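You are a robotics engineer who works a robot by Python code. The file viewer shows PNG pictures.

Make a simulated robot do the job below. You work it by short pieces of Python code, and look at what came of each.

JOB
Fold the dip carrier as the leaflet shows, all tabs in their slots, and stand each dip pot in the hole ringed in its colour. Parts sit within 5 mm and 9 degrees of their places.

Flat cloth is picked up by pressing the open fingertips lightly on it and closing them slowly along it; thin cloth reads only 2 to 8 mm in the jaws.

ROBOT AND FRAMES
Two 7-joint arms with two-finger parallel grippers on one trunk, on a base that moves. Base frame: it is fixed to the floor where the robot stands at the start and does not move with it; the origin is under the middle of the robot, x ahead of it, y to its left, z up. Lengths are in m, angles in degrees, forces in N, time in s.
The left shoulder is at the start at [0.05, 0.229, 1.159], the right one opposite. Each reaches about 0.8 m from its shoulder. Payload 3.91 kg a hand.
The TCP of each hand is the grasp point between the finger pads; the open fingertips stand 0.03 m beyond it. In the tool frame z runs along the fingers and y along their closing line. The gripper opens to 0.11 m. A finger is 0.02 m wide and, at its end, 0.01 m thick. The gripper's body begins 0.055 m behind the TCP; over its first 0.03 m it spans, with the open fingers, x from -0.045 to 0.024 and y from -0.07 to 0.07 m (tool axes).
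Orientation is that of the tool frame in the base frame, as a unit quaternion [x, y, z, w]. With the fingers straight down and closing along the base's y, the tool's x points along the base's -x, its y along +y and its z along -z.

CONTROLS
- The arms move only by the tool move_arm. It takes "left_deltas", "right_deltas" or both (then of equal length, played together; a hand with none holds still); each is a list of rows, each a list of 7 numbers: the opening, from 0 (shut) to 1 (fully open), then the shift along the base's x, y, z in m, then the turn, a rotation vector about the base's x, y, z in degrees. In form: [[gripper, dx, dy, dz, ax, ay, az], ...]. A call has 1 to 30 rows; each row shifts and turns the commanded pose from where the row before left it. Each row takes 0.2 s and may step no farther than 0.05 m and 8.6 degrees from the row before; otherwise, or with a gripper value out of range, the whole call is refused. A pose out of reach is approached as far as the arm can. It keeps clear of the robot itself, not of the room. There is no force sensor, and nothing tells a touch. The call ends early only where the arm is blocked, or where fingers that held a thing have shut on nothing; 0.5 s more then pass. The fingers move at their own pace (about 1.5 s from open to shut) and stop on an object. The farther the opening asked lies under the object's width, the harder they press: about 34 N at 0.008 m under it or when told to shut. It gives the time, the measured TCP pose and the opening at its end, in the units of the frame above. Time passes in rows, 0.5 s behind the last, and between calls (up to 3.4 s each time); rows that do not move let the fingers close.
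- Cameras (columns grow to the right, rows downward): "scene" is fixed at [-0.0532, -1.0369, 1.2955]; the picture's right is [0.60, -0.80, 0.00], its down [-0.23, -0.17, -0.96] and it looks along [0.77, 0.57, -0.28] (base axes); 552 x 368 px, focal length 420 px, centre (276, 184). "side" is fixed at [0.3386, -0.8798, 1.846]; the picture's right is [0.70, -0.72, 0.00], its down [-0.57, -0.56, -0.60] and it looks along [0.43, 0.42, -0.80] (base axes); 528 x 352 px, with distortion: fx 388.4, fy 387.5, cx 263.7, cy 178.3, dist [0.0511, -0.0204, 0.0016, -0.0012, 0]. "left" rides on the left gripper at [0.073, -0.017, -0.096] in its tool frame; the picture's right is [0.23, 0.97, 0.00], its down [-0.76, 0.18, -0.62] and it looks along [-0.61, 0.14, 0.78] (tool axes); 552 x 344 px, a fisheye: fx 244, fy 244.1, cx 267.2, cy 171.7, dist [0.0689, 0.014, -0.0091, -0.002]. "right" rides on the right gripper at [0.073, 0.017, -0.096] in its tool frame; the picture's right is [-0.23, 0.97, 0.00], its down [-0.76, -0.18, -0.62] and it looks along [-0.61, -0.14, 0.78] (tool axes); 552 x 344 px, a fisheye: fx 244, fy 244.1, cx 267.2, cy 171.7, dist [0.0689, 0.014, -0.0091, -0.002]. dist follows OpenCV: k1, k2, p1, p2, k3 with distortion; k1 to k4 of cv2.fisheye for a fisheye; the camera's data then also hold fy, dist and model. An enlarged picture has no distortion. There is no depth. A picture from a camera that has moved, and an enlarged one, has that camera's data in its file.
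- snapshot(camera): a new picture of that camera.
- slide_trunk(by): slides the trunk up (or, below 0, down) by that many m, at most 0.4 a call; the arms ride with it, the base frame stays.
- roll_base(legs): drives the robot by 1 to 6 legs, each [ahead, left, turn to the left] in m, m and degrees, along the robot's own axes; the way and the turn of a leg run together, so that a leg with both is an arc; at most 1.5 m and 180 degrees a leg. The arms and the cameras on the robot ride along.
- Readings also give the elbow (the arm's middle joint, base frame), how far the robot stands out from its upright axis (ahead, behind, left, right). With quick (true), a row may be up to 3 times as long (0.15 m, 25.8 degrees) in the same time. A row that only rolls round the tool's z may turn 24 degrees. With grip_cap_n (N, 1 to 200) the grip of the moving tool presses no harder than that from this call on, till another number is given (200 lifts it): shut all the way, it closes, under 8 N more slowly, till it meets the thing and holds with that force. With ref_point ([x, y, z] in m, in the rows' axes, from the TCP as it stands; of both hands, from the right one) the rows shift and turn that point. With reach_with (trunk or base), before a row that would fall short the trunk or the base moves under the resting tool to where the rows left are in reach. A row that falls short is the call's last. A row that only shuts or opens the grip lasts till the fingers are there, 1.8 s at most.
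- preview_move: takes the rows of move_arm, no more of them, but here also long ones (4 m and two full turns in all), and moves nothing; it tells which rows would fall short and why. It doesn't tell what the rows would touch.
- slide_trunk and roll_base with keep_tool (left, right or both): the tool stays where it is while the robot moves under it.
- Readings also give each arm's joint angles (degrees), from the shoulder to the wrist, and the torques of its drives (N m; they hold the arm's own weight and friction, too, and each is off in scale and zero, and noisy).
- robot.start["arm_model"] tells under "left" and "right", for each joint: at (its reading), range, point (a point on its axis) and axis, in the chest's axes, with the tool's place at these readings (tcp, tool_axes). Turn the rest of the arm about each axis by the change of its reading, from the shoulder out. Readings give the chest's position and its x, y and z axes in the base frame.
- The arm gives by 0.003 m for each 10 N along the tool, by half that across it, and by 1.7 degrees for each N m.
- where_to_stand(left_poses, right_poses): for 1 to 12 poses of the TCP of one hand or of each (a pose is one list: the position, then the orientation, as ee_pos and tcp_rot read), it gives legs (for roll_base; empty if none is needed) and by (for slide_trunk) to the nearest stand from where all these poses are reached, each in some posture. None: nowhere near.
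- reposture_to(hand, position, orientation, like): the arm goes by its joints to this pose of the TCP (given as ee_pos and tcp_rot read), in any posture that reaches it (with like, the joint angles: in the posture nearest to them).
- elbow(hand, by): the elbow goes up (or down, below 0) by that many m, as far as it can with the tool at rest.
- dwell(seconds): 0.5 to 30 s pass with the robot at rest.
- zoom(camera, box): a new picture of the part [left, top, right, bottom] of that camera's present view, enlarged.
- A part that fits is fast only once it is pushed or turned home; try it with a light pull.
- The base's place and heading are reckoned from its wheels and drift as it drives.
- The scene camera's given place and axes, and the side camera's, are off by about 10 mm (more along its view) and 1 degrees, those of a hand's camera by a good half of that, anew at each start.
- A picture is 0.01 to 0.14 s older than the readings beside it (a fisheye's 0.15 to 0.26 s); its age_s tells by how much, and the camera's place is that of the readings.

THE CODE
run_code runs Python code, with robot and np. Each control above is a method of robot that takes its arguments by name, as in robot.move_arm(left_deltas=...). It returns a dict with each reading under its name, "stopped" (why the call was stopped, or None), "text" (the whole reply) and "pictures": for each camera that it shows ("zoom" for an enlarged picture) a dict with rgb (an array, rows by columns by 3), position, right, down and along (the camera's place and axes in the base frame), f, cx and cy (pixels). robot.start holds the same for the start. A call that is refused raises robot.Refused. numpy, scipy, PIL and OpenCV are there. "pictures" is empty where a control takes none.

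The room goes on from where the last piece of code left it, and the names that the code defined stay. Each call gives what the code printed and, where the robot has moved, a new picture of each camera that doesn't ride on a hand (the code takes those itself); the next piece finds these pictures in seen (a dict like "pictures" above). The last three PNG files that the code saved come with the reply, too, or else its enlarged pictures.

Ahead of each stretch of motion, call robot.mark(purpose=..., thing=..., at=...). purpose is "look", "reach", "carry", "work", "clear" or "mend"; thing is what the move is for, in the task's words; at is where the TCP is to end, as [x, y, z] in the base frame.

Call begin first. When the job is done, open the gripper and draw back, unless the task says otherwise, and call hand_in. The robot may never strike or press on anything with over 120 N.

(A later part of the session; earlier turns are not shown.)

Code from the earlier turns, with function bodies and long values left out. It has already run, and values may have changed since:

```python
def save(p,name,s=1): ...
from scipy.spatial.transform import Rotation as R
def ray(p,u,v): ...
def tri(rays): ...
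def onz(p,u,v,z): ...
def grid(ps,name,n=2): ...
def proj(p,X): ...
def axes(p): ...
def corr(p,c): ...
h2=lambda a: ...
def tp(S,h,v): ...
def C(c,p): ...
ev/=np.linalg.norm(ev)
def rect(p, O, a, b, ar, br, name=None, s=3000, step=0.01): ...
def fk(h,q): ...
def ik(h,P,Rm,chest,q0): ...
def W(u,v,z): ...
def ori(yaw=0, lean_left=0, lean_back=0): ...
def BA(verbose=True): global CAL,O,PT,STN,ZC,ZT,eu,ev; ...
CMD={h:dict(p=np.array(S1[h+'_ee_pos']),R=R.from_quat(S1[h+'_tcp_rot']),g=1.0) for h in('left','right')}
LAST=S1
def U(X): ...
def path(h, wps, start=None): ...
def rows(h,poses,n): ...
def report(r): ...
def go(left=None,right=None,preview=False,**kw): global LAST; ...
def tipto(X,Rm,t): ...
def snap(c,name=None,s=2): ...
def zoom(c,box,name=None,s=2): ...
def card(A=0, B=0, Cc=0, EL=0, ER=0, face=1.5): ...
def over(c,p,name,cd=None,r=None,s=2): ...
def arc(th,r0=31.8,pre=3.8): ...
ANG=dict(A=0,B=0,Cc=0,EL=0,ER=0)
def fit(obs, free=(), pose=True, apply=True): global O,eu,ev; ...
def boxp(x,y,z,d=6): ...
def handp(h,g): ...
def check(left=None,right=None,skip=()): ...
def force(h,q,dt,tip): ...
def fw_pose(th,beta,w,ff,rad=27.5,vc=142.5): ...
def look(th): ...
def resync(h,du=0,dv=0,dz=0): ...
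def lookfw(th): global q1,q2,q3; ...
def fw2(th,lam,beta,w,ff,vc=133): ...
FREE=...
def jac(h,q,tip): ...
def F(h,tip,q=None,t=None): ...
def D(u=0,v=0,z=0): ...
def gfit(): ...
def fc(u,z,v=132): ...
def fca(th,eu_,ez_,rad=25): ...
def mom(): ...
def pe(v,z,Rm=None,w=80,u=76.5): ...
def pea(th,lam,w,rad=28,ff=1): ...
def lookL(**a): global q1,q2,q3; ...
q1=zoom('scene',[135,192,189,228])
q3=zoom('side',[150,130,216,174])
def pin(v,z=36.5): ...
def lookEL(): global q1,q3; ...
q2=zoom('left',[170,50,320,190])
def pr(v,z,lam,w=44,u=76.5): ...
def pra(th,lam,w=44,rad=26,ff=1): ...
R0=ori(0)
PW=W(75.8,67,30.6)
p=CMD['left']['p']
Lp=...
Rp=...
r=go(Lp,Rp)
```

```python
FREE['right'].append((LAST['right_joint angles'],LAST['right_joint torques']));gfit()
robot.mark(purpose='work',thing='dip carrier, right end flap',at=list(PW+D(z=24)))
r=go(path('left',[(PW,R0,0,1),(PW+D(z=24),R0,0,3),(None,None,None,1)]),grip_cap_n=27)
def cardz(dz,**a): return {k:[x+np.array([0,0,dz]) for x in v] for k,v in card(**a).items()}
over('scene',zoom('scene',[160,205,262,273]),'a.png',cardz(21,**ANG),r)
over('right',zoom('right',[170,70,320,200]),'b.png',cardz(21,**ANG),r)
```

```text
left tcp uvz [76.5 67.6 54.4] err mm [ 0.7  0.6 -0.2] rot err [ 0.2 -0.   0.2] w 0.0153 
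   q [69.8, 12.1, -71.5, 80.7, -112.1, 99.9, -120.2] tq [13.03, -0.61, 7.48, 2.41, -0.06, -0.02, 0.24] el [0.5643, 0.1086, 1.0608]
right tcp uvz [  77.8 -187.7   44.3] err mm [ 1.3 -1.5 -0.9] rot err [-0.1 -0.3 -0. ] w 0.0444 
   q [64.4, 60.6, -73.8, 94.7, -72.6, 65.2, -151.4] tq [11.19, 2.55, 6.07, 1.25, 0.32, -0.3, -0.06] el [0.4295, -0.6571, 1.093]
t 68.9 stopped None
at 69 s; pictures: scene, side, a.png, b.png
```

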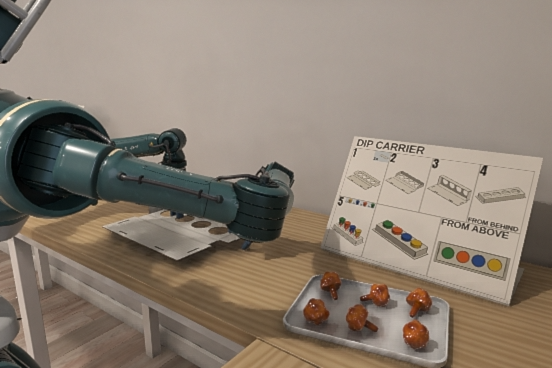

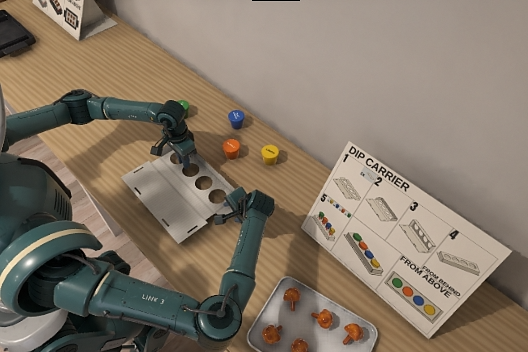

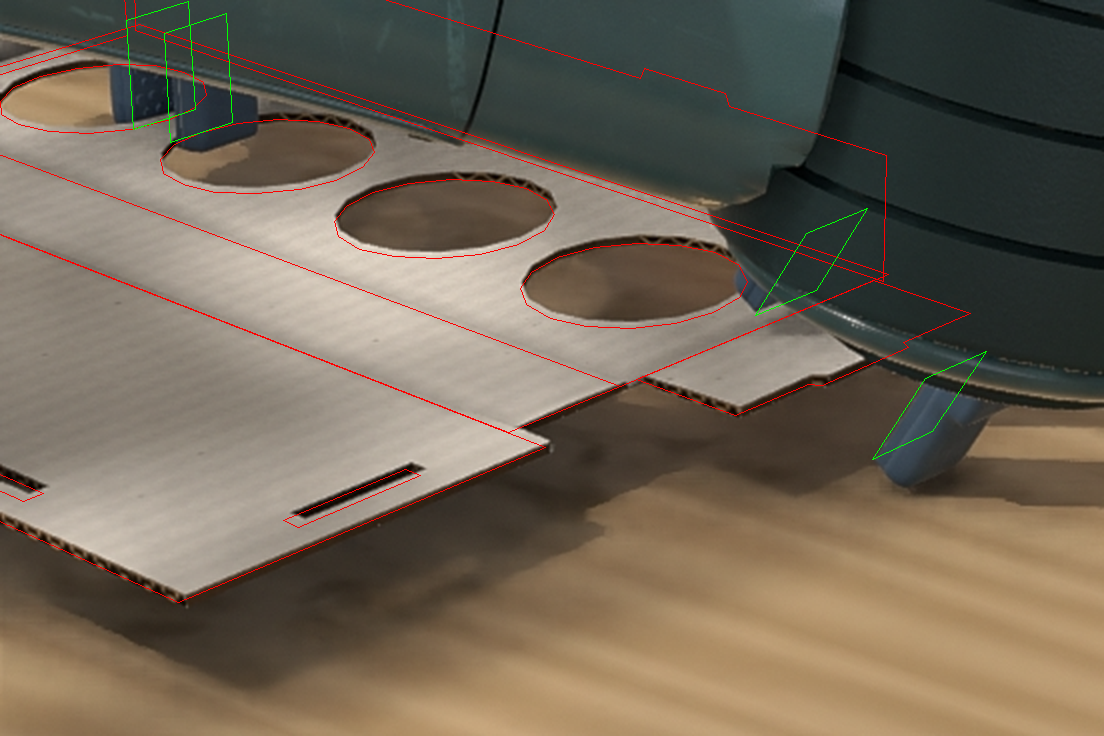

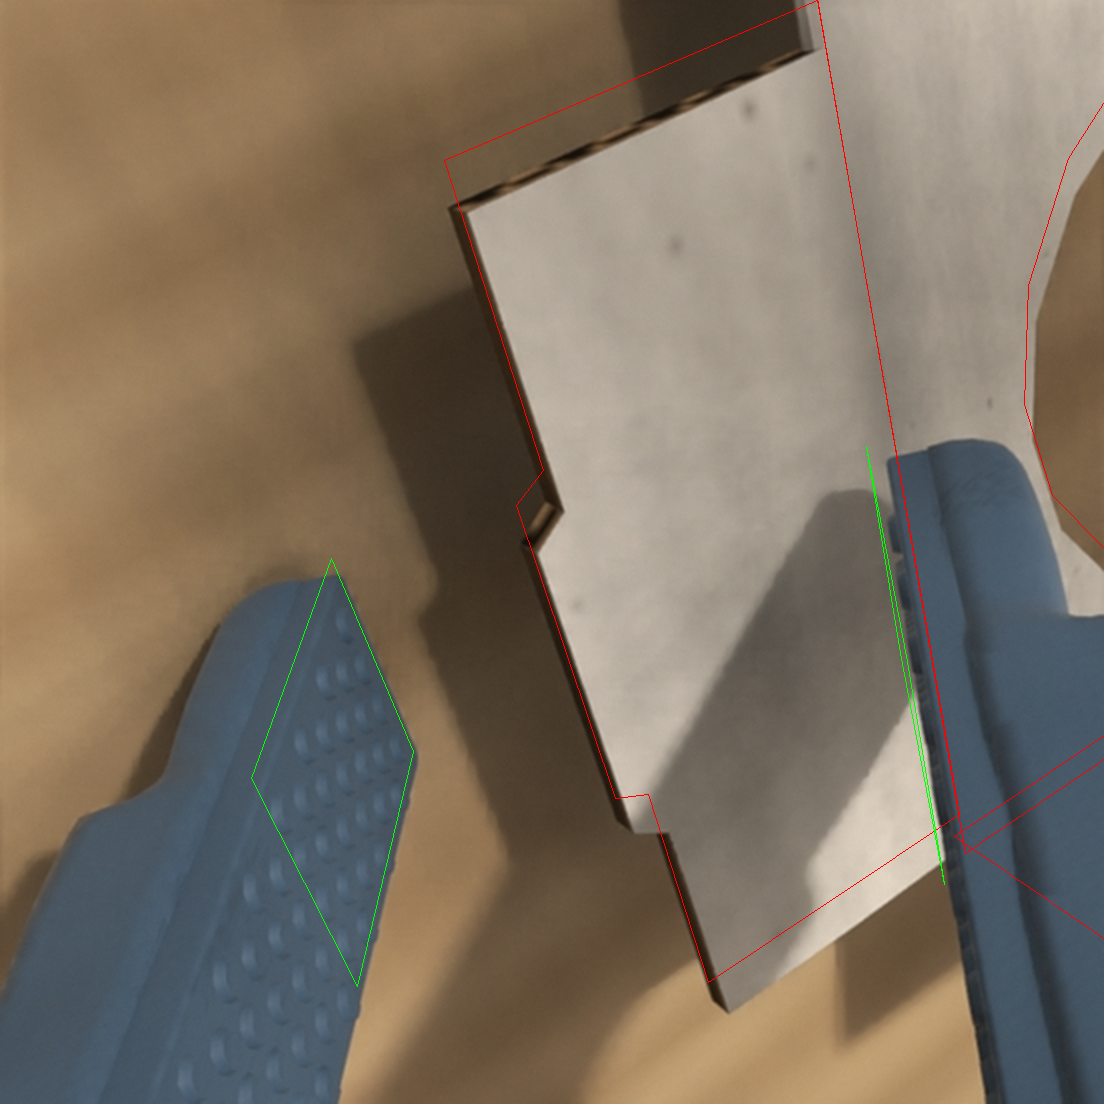

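```python
Rp=path('right',[pr(167.5,8.3,35)[:3]+(2,),(None,None,None,3),pra(24,35),pra(38,32),pra(53,28),pra(68,25)])
Lp=path('left',[(None,None,None,2),(PW+D(z=-7),R0,0,4)])
r=go(Lp,Rp);print(F('left',[0,0,30]),F('right',[0,-22,30]),U(tp(LAST,'right',[0,-.022,.03])))
over('scene',zoom('scene',[160,205,262,273]),'a.png',card(**dict(ANG,ER=63)),r)
over('right',zoom('right',[170,70,320,200]),'b.png',card(**dict(ANG,ER=63)),r)
```

```text
left tcp uvz [76.2 66.8 30.3] err mm [ 0.4 -0.2  6.7] rot err [0.  0.  0.1] w 0.0153 
   q [67.3, 11.8, -72.0, 79.4, -114.4, 97.9, -121.3] tq [8.04, -0.09, 3.89, 1.03, -0.44, -0.86, 0.24] el [0.5612, 0.1057, 1.0474]
right tcp uvz [  77.2 -149.5   61.1] err mm [ 0.7 -3.  -0.9] rot err [-0.   0.1  0. ] w 0.0448 
   q [71.3, 53.9, -77.1, 98.3, -83.4, 71.4, -135.9] tq [12.55, 0.04, 6.6, 1.17, 0.46, -0.4, -0.06] el [0.466, -0.6371, 1.0991]
t 71.1 stopped None
(array([  3.1,  -2.2, -14.1]), array([-0.05, -0.39,  0.11, -0.58, -0.  ,  0.01,  0.03])) (array([-0.5,  1. ,  1.7]), array([-0.26,  0.8 , -0.02,  0.56, -0.  , -0.04,  0.05])) [  77.1861 -156.7784   24.6284]
at 71 s; pictures: scene, side, a.png, b.png
```

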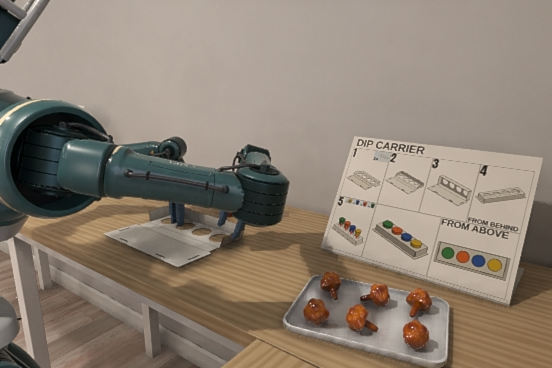

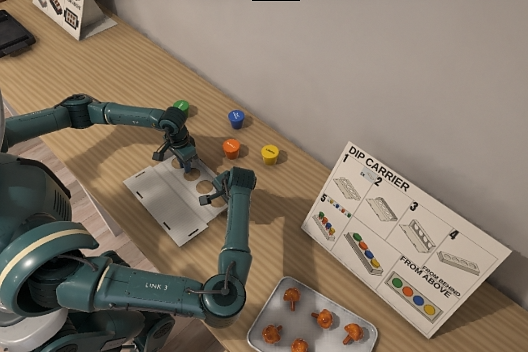

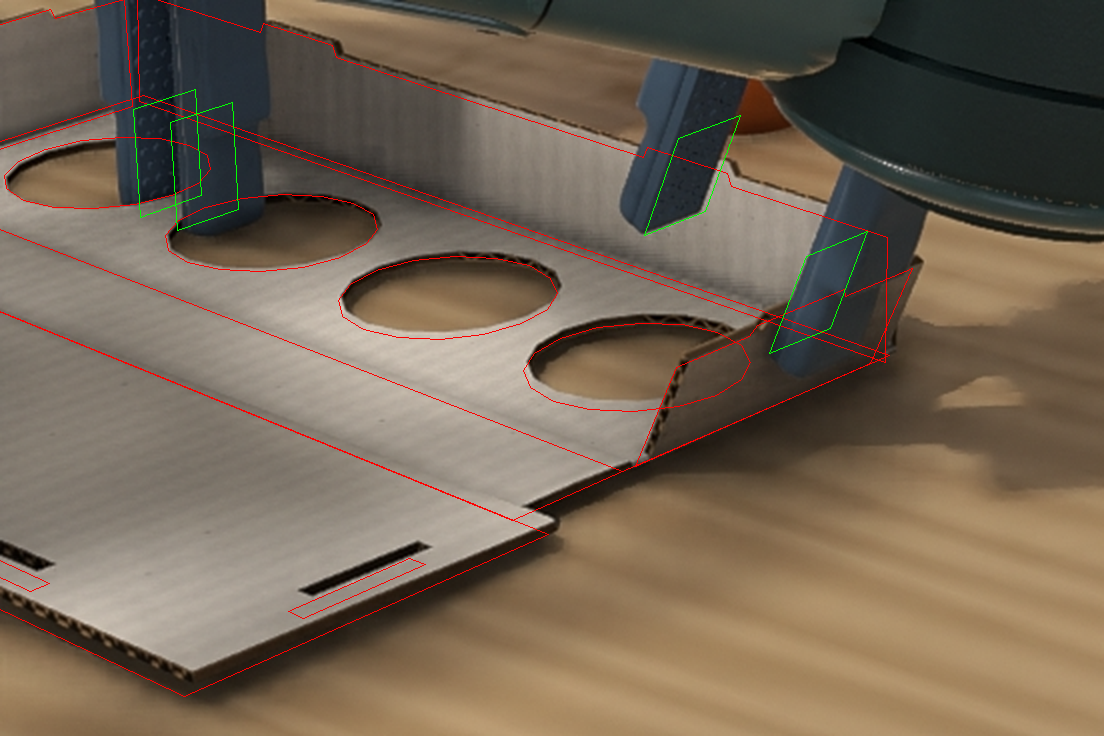

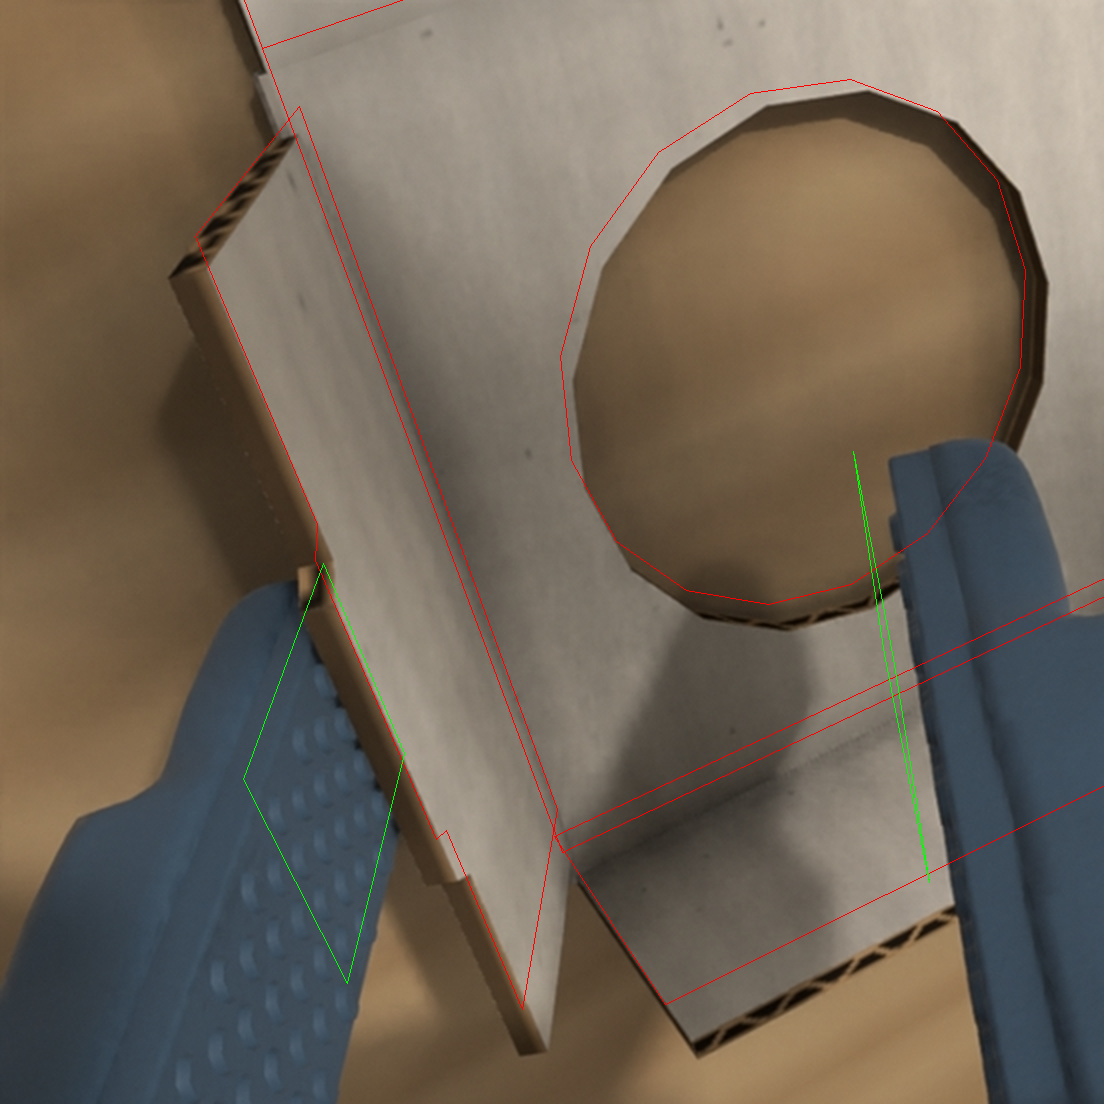

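```python
Rp=path('right',[pra(92,25,44,27),pra(116,25,44,28),pra(140,25,44,29),pr(115.5,13,25),pr(114,3,25)])
r=go(None,Rp);print(F('right',[0,-30,30]),U(tp(LAST,'right',[0,-.022,.03])))
over('scene',zoom('scene',[205,215,259,258]),'d.png',card(**dict(ANG,ER=172)),LAST)
robot.dwell(seconds=3.3)
r=go(None,path('right',[pra(142,24,44,29),pra(114,20,44,27),pra(88,14,44,27),pr(166,23,8),(None,None,None,1)]))
def lookER():
    global q1,q2,q3
    an=dict(ANG,ER=90.3)
    q1=zoom('scene',[205,215,259,258]);over('scene',q1,'a.png',card(face=0,**an),LAST)
    q2=zoom('right',[220,50,370,190]);over('right',q2,'b.png',card(face=0,**an),LAST)
lookER()
```

```text
left tcp uvz [76.2 66.8 30.3] err mm [ 0.4 -0.2  6.7] rot err [0.  0.  0.1] w 0.0153 
   q [67.3, 11.7, -72.0, 79.1, -114.4, 97.8, -121.5] tq [6.72, -1.67, 3.57, 1.32, 0.01, -0.35, 0.41] el [0.5605, 0.1046, 1.0468]
right tcp uvz [  76.2 -110.8   46.6] err mm [-0.3 -4.   7.1] rot err [-0.5 -0.1 -0.1] w 0.0441 
   q [70.4, 48.2, -78.4, 97.6, -87.5, 69.4, -130.8] tq [7.98, -1.75, 2.26, 0.79, -0.28, -0.92, -0.05] el [0.4889, -0.616, 1.0908]
t 72.6 stopped None
(array([  3. ,   5.2, -13.4]), array([-0.52,  0.77,  0.18,  0.01,  0.04, -0.01, -0.07])) [  76.2264 -118.3643   10.1888]
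left tcp uvz [76.2 66.9 30.3] err mm [ 0.4 -0.1  6.7] rot err [0.  0.  0.1] w 0.0153 
   q [67.2, 11.8, -72.0, 79.4, -114.5, 97.8, -121.3] tq [7.12, -0.79, 3.74, 0.86, -0.22, -0.7, 0.26] el [0.5615, 0.1056, 1.0488]
right tcp uvz [  77.4 -151.5   54.5] err mm [ 0.9 -3.1 -1.3] rot err [-0.2  0.1 -0.4] w 0.0444 
   q [77.7, 47.5, -84.0, 98.4, -94.0, 81.7, -125.6] tq [12.67, 0.04, 5.85, 0.66, -0.09, -0.19, -0.05] el [0.4978, -0.6097, 1.1154]
t 78.0 stopped None
at 78 s; pictures: scene, side, d.png, a.png, b.png
```

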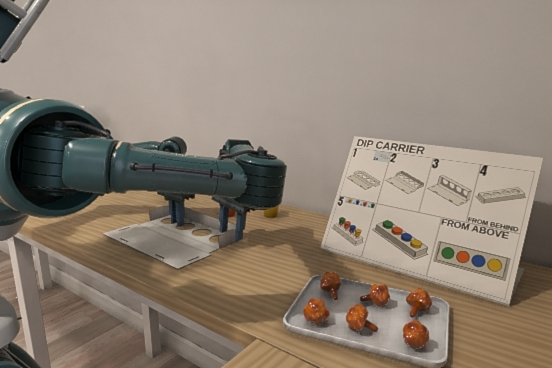

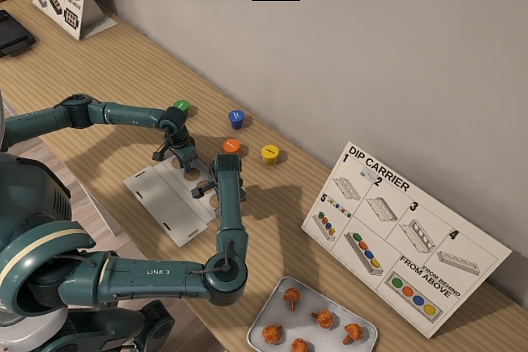

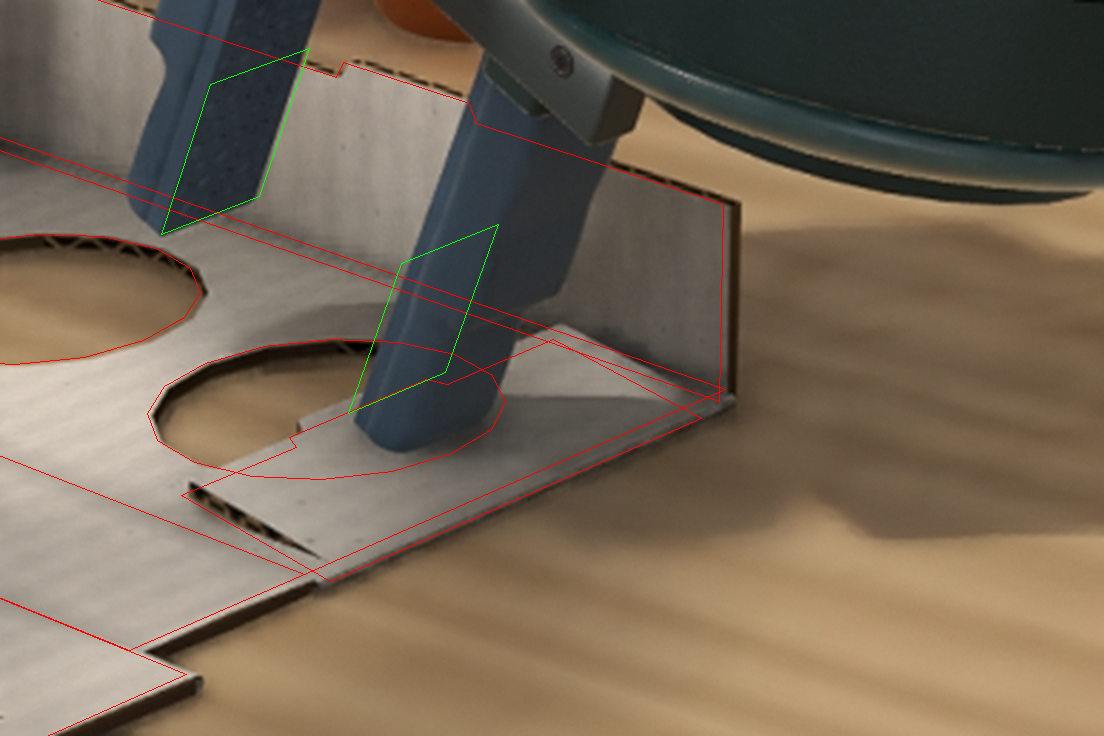

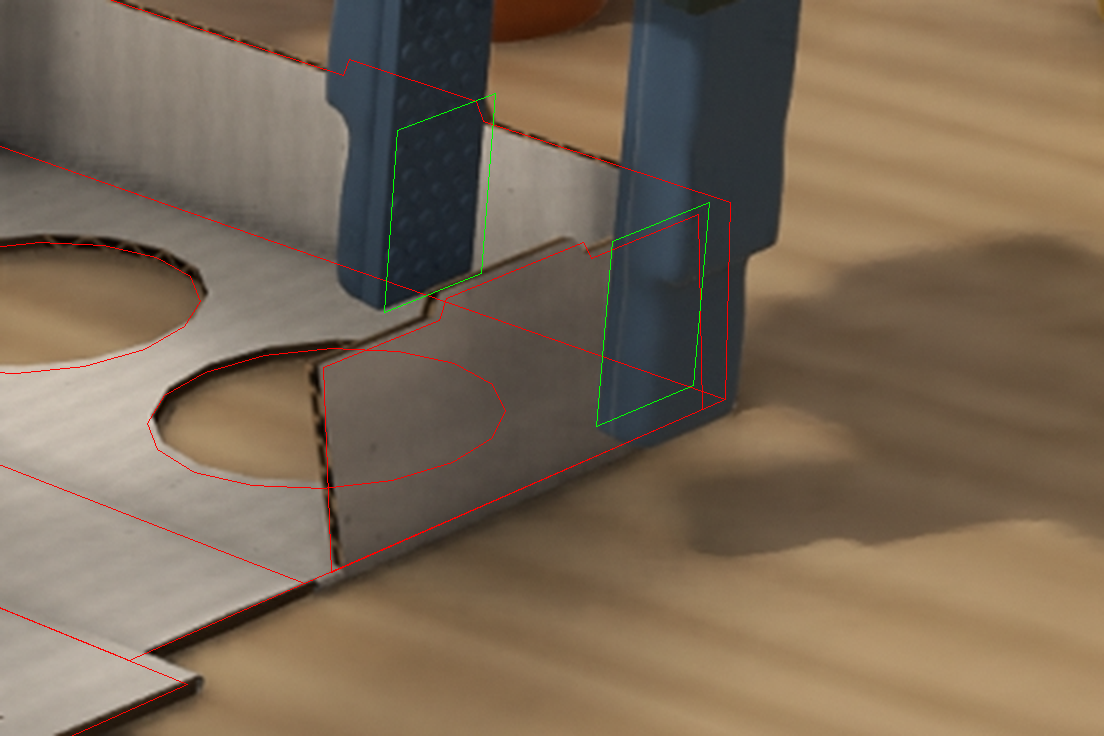

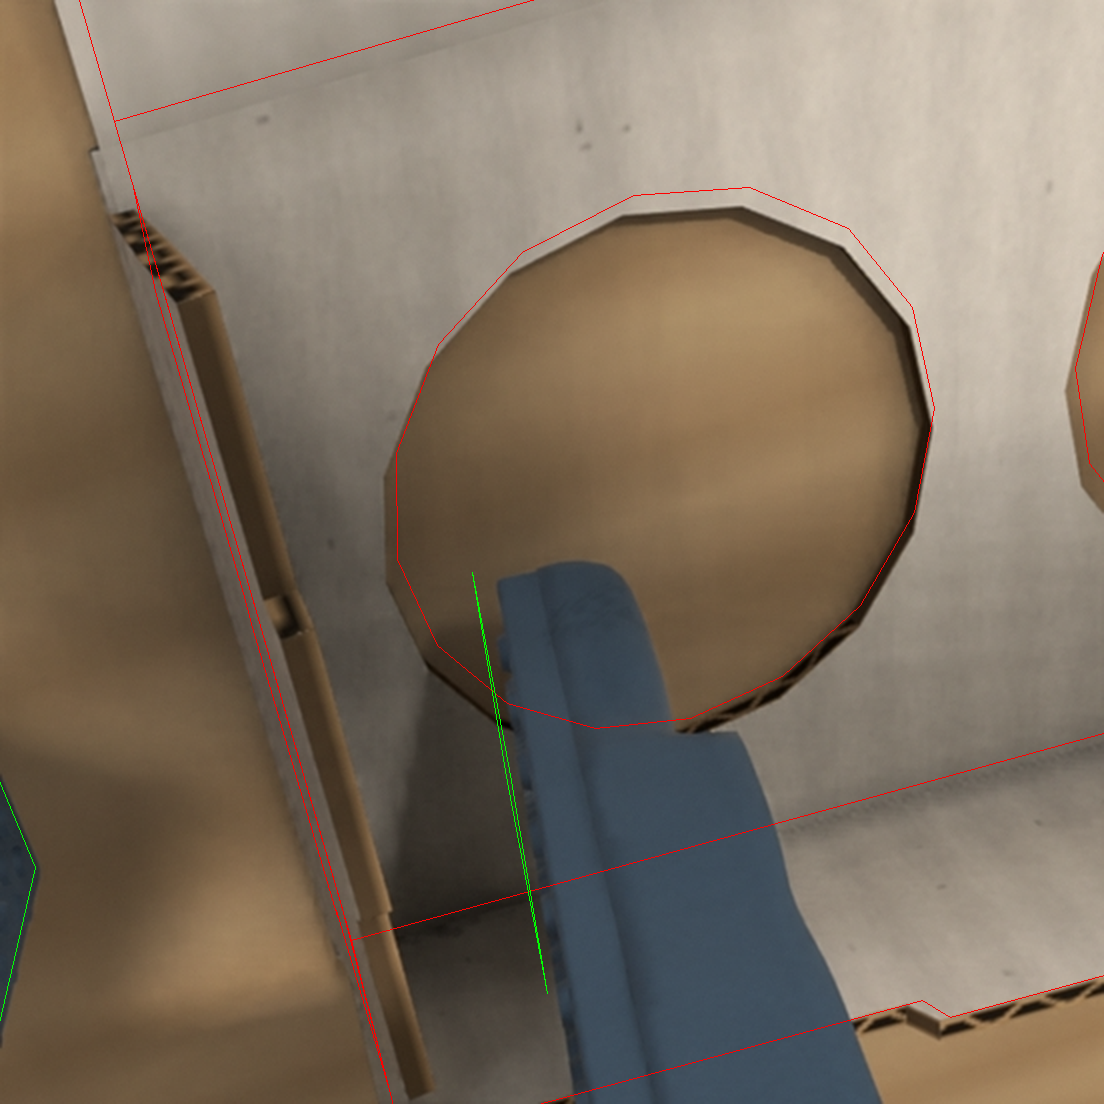

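```python
p=CMD['right']['p']
r=go(None,path('right',[(p+D(0,-8,0),None,None,1),(p+D(0,-13,0),None,None,1),(p+D(0,-15.8,0),None,None,1),(None,None,None,2)]))
q1=zoom('scene',[207,226,237,256]);over('scene',q1,'a.png',card(face=0,**dict(ANG,ER=90.3)),LAST)
q2=zoom('right',[240,40,390,180]);over('right',q2,'b.png',card(face=0,**dict(ANG,ER=90.3)),LAST)
```

```text
left tcp uvz [76.2 66.8 30.3] err mm [ 0.4 -0.2  6.7] rot err [0.  0.  0.1] w 0.0153 
   q [67.3, 11.8, -72.0, 79.4, -114.5, 97.8, -121.3] tq [7.35, -0.85, 3.79, 0.67, -0.2, -0.72, 0.28] el [0.5615, 0.1056, 1.0488]
right tcp uvz [  76.6 -166.3   56.2] err mm [ 0.1 -2.1  0.4] rot err [-0.1 -0.1 -0.2] w 0.0444 
   q [77.5, 49.6, -83.7, 98.7, -93.6, 81.7, -127.5] tq [12.47, 0.47, 5.51, 0.63, 0.01, -0.06, -0.03] el [0.4894, -0.6219, 1.1164]
t 79.1 stopped None
at 79 s; pictures: scene, side, a.png, b.png
```

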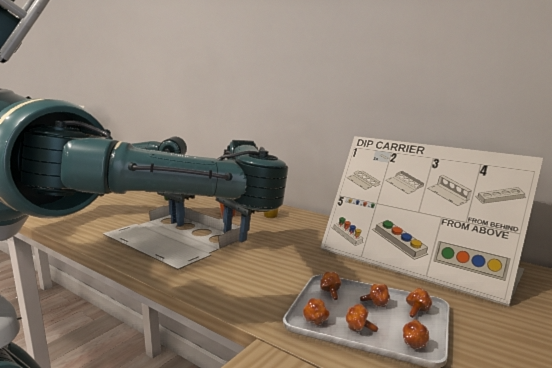

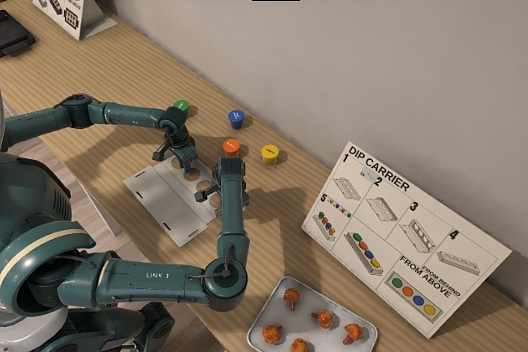

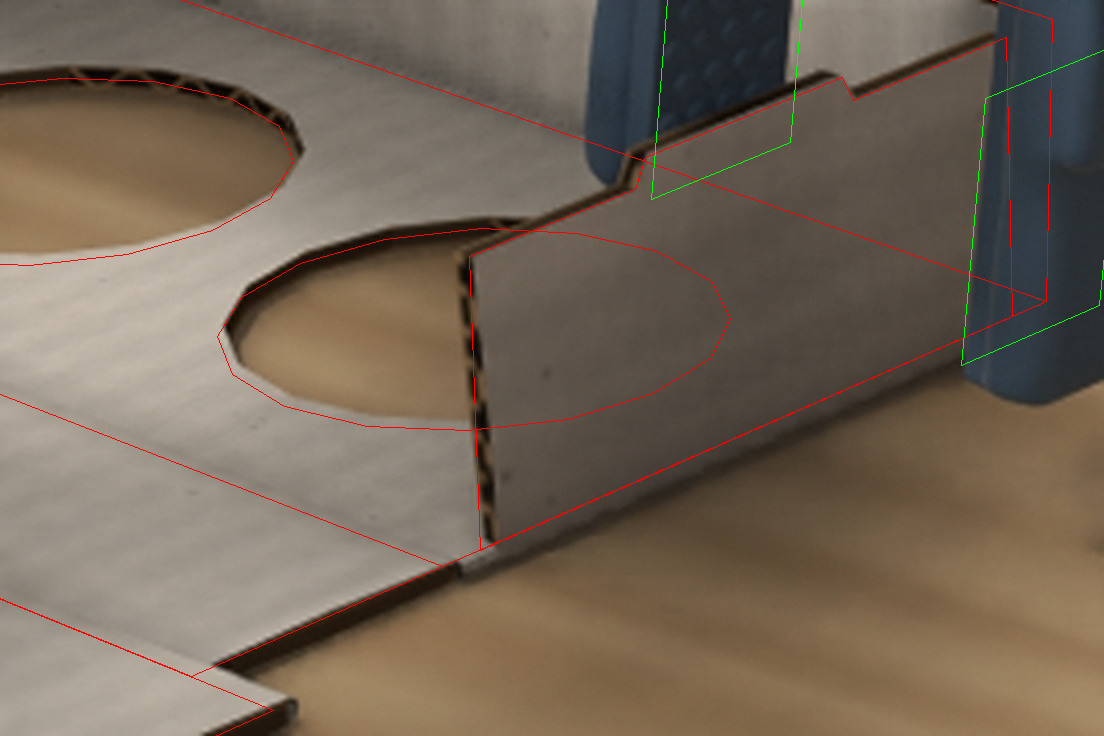

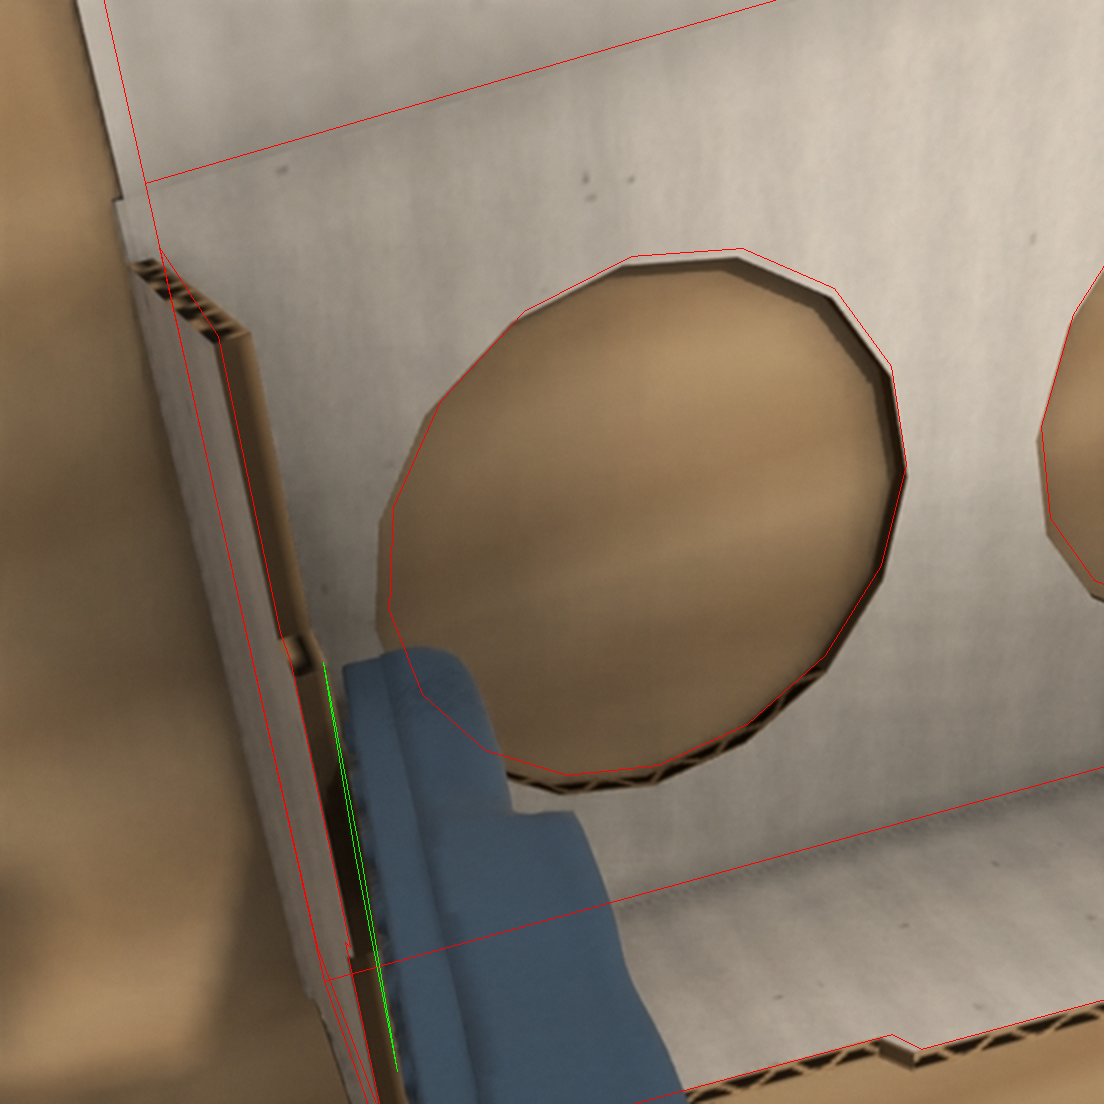

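```python
p=CMD['right']['p']
r=go(None,path('right',[(p+D(0,-2.7,0),None,None,1),(None,None,None,2)]))
q1=zoom('scene',[207,226,237,256]);over('scene',q1,'a.png',card(face=0,**dict(ANG,ER=90.3)),LAST)
q2=zoom('right',[240,40,390,180]);over('right',q2,'b.png',card(face=0,**dict(ANG,ER=90.3)),LAST)
q3=zoom('side',[115,135,255,250]);over('side',q3,'c.png',card(**dict(ANG,ER=90.3)),r)
```

```text
left tcp uvz [76.2 66.8 30.3] err mm [ 0.4 -0.2  6.7] rot err [0.  0.  0.1] w 0.0153 
   q [67.3, 11.8, -72.0, 79.4, -114.5, 97.8, -121.3] tq [7.42, -0.96, 3.5, 0.64, -0.21, -0.71, 0.26] el [0.5615, 0.1056, 1.0488]
right tcp uvz [  77.3 -168.4   54.9] err mm [ 0.8 -1.5 -0.9] rot err [-0.2 -0.1 -0.2] w 0.0444 
   q [77.4, 50.0, -83.7, 98.6, -93.5, 81.7, -127.9] tq [12.4, 0.33, 5.75, 1.25, -0.06, -0.08, -0.02] el [0.4858, -0.6231, 1.1168]
t 79.8 stopped None
at 80 s; pictures: scene, side, a.png, b.png, c.png
```

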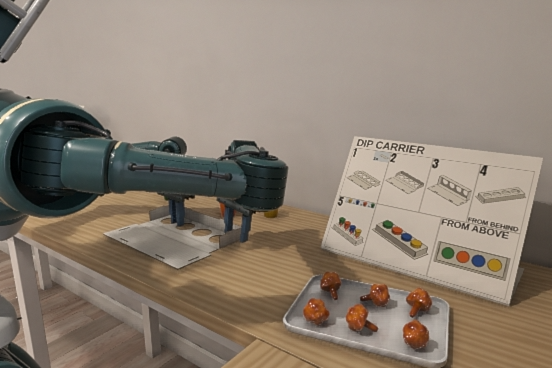

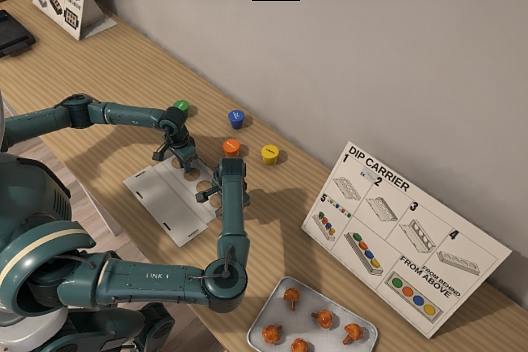

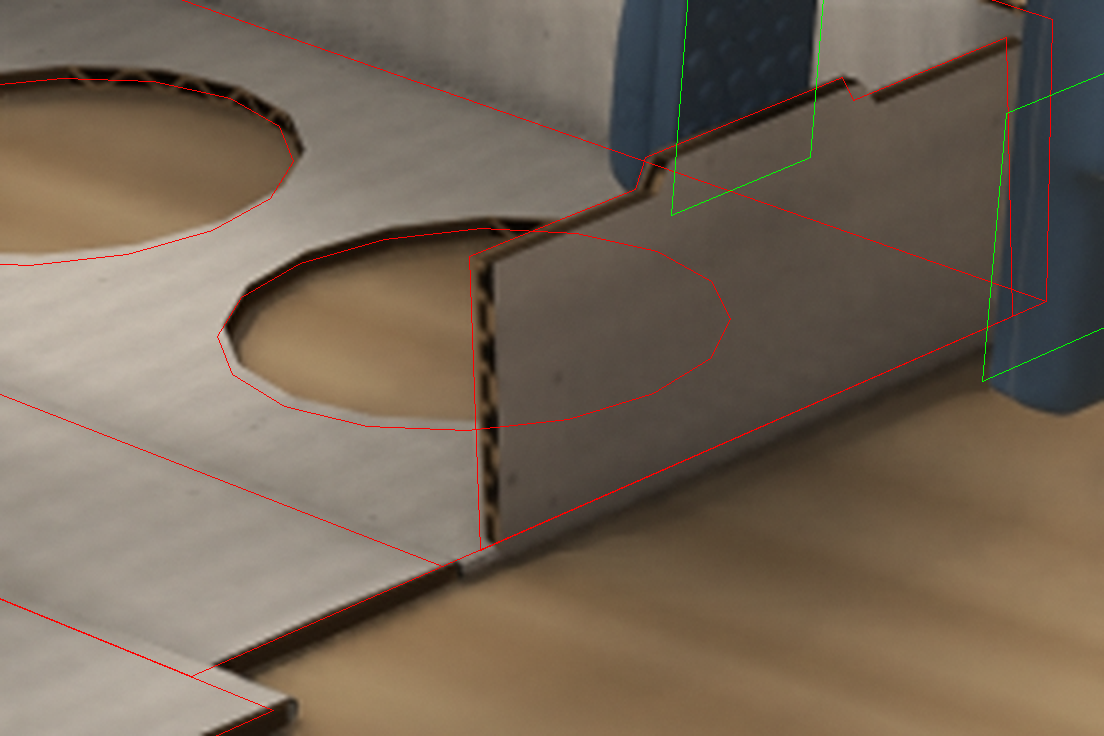

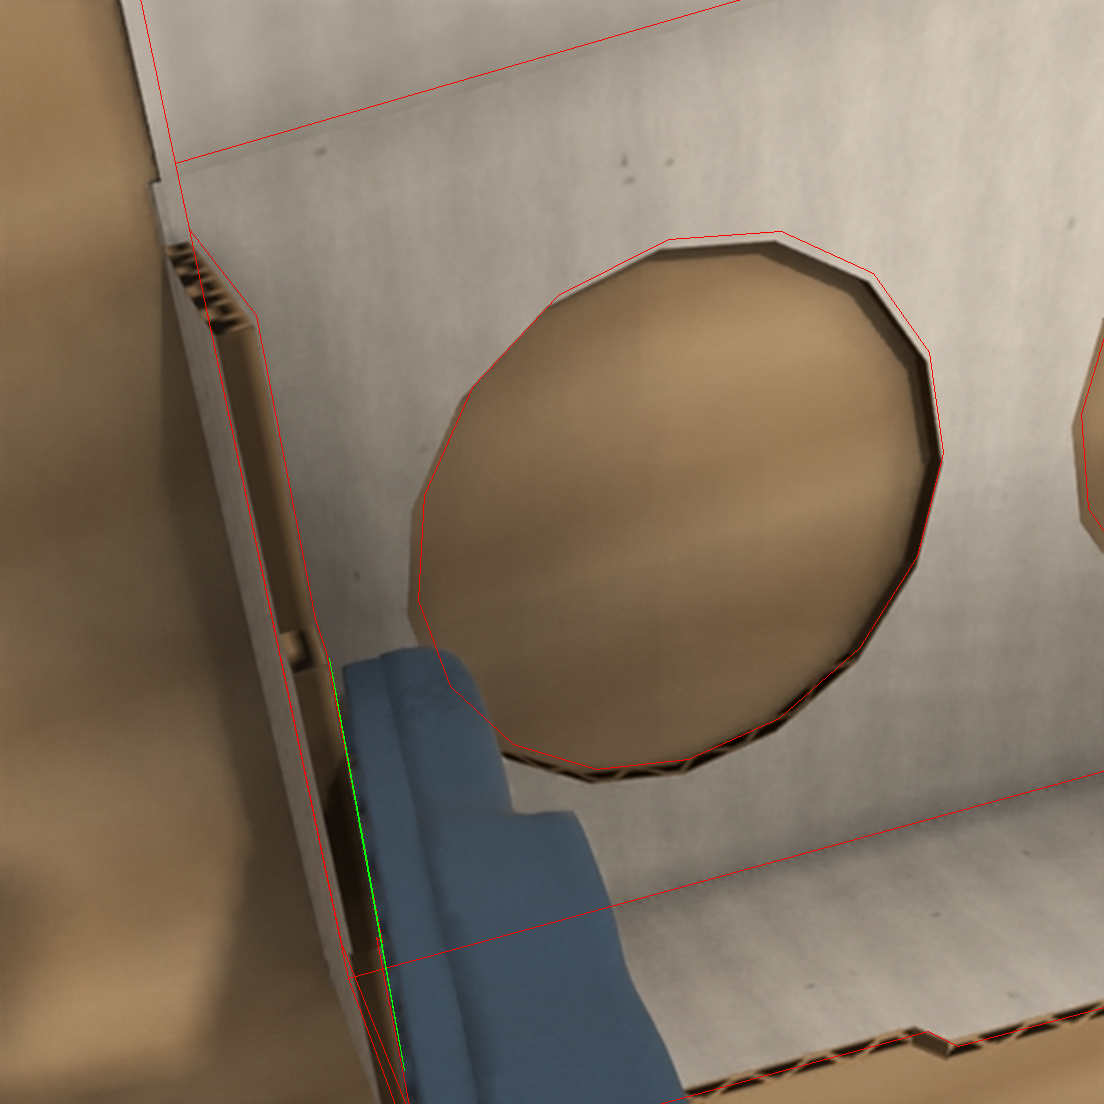

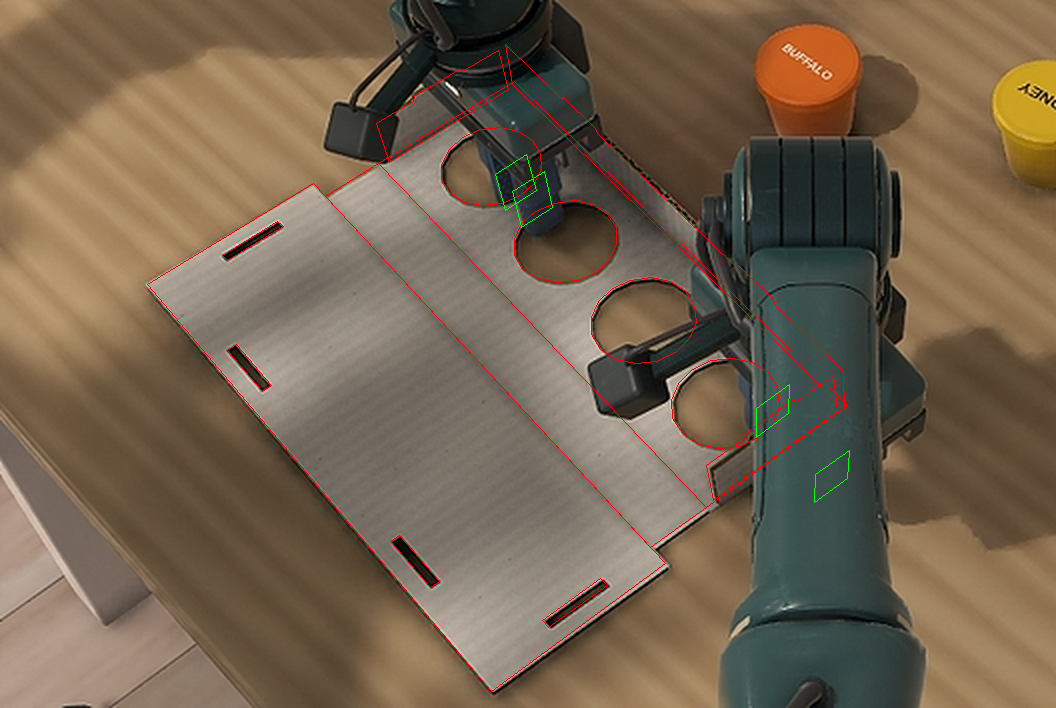

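```python
ANG.update(ER=89.2,Cc=88.2)
fit([('side',q3,'base',3,1,(148,285)),('side',q3,'base',0,1,(494,690)),('side',q3,'base',1,1,(668,565)),('side',q3,'base',2,1,(315,185)),('scene',q1,'base',1,1,(293,701))])
R0=ori(0);RB=ori(0,0,28)
PB=tipto(W(-86.5,-81,4),RB,[10,0,30])
p=CMD['right']['p']
Rp=path('right',[(p+D(0,7,3),None,None,1),(p+D(-3,12,26),ori(0,-5,2),60/110,2),(W(20,-135,80),ori(0,-2,10),100/110,2),(PB+D(5,-3,22),RB,None,4),(PB+D(z=3),RB,None,2),(PB+D(z=-17),RB,None,3)])
check(None,Rp);go(None,Rp,preview=True)
q=np.array(LAST['right_joint angles'])
for p_ in Rp[:-3]:
    q,e,el=ik('right',p_[0],p_[1],np.array(LAST['chest position']),q)
print(np.round(q),el)
HB=W(33.1,0,2.2)
Pm=np.array(LAST['left_ee_pos'])+D(-.4,0,.3);Rm0=CMD['left']['R']
def tilt(a):
    Q=R.from_rotvec(-ev*np.radians(a));return (HB+Q.apply(Pm-HB),Q*Rm0,0,1)
Lt=path('left',[tilt(a) for a in(0,6,13,21,29,37,45,52)])
check(Lt,[(PB,RB,100/110)]);go(Lt,preview=True)
q=np.array(LAST['left_joint angles'])
for p_ in Lt:
    q,e,el=ik('left',p_[0],p_[1],np.array(LAST['chest position']),q)
print(np.round(q),el)
```

```text
shift [ 0.5399 -1.8839  0.0611] {} res [ 0.9  0.6  0.5  1.5  0.6  0.3  0.4  0.2 -0.5 -0.9]
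[ 0.6362 -0.2138  0.8622] -3.601586359760453
hands | L finger z, body z, pots | R finger z, body z, pots
[[107 103  99  81  75  76  76  74  84  88  89  90  91  93]
 [ -6  -6  -6  -6  -6  -6  -6  -6  -6  -6  -6  -6  -6  -6]
 [ 79  79  79  79  79  79  79  79  79  79  79  79  79  79]
 [ 80  80  80  80  80  80  80  80  80  80  80  80  80  80]
 [ 25  36  48  46  47  41  36  31  26  17   7   0  -6 -13]
 [104 117 130 129 128 120 112  98  82  73  63  57  50  43]
 [161 159 160 165 183 201 220 242 264 266 269 269 269 269]]
14 right hand would fall short: row 9 (row 9: joint 4 at its end (1 is at the shoulder); short by 0.005 m and 1.0 degrees; another posture of the arm reaches the last pose; with reach_with the robot looks for a place from which the rows are in reach)
[  37.   35.  -68.  143. -157.  114.  -97.] [ 0.4434 -0.5607  0.9531]
hands | L finger z, body z, pots | R finger z, body z, pots
[[ 91  81  70  59  51  46  40  30]
 [  1   4   8  12  16  20  24  27]
 [ 86  87  88  84  70  56  40  26]
 [ 84  97 112 122 124 128 132 137]
 [  4   4   4   4   4   4   4   4]
 [ 60  60  60  60  60  60  60  60]
 [269 269 269 269 269 269 269 269]]
8 every row is in reach
[  74.   22. -101.  119. -163.   90.  -81.] [0.5586 0.1574 1.0748]
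at 80 s; pictures: scene, side
```

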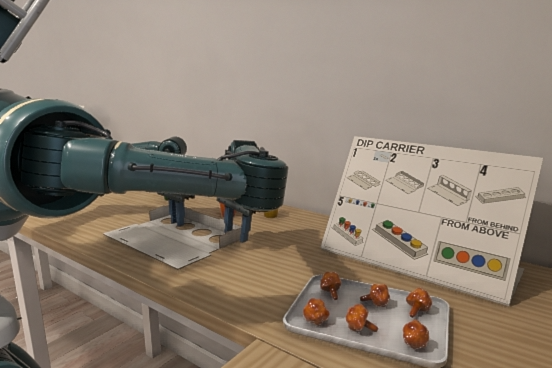

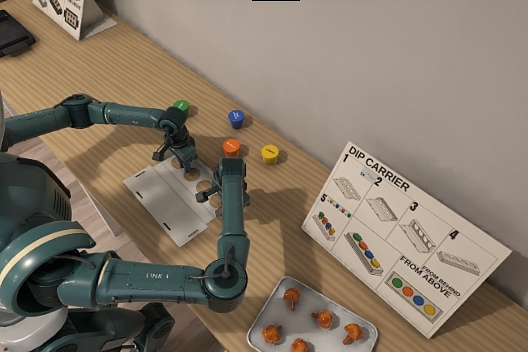

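```python
for lb in(14,20,17):
    RB=ori(0,0,lb);PB=tipto(W(-87.5,-81,4),RB,[10,0,30])
    p=CMD['right']['p']
    Rp=path('right',[(p+D(0,7,3),None,None,1),(p+D(-3,12,26),ori(0,-5,2),60/110,2),(W(20,-135,80),ori(0,-2,8),100/110,2),(PB+D(5,-3,22),RB,None,4),(PB+D(z=3),RB,None,2),(PB+D(z=-15),RB,None,3)])
    go(None,Rp,preview=True)
    q=np.array(LAST['right_joint angles'])
    for p_ in Rp[:-3]:
        q,e,el=ik('right',p_[0],p_[1],np.array(LAST['chest position']),q)
    print(lb,np.round(q),el)
```

```text
14 every row is in reach
14 [  74.   41.  -93.  137. -122.   92.  -80.] [ 0.5145 -0.5866  1.0904]
14 every row is in reach
20 [  73.   40.  -95.  140. -130.   95.  -77.] [ 0.5153 -0.5832  1.0841]
14 every row is in reach
17 [  73.   40.  -94.  138. -126.   93.  -78.] [ 0.5148 -0.5851  1.0875]
at 80 s; pictures: scene, side
```

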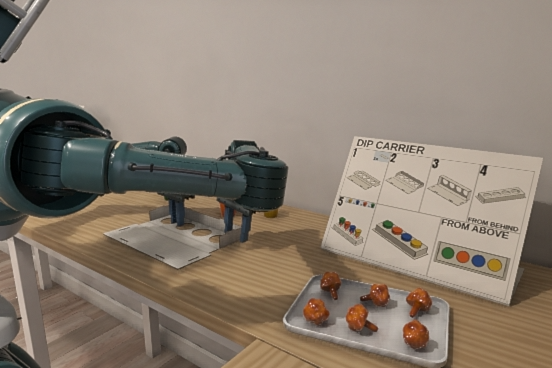

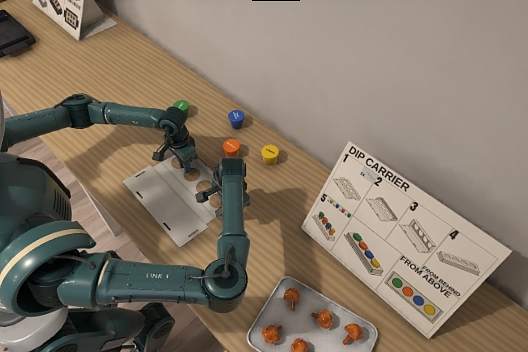

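```python
RB=ori(0,0,20);PB=tipto(W(-87.5,-81,4),RB,[10,0,30])
p=CMD['right']['p']
Rp=path('right',[(p+D(0,7,3),None,None,1),(p+D(-3,12,26),ori(0,-5,2),60/110,2),(W(20,-135,80),ori(0,-2,8),100/110,2),(PB+D(5,-3,22),RB,None,4),(PB+D(z=3),RB,None,2),(PB+D(z=-14),RB,None,3)])
robot.mark(purpose='reach',thing='dip carrier, base',at=list(PB))
r=go(None,Rp);print(F('right',[10,0,30]),U(tp(LAST,'right',[.01,0,.03])))
over('scene',zoom('scene',[98,175,262,280]),'a.png',card(**ANG),r)
over('side',zoom('side',[115,135,255,250]),'b.png',card(**ANG),r)
```

```text
left tcp uvz [75.7 68.6 30.3] err mm [ 0.3 -0.2  6.7] rot err [-0.  -0.2  0.2] w 0.0153 
   q [67.2, 11.7, -72.1, 79.2, -114.7, 97.6, -121.5] tq [7.4, -1.25, 3.57, 0.72, 0.25, -0.22, 0.32] el [0.56, 0.1045, 1.0457]
right tcp uvz [-87.4 -80.5  34.8] err mm [ 1.   0.5 13.2] rot err [-0.1 -1.2 -0.1] w 0.1002 
   q [73.3, 40.2, -97.2, 139.9, -132.4, 93.8, -75.6] tq [-1.06, -0.43, -4.76, -1.74, 1.45, -1.4, 0.06] el [0.5147, -0.5831, 1.0871]
t 82.9 stopped None
(array([  2.7,   4.3, -39.8]), array([ 0.68,  0.7 ,  0.23, -0.73,  0.05, -0.04, -0.04])) [-85.8638 -80.4573   3.2242]
at 83 s; pictures: scene, side, a.png, b.png
```

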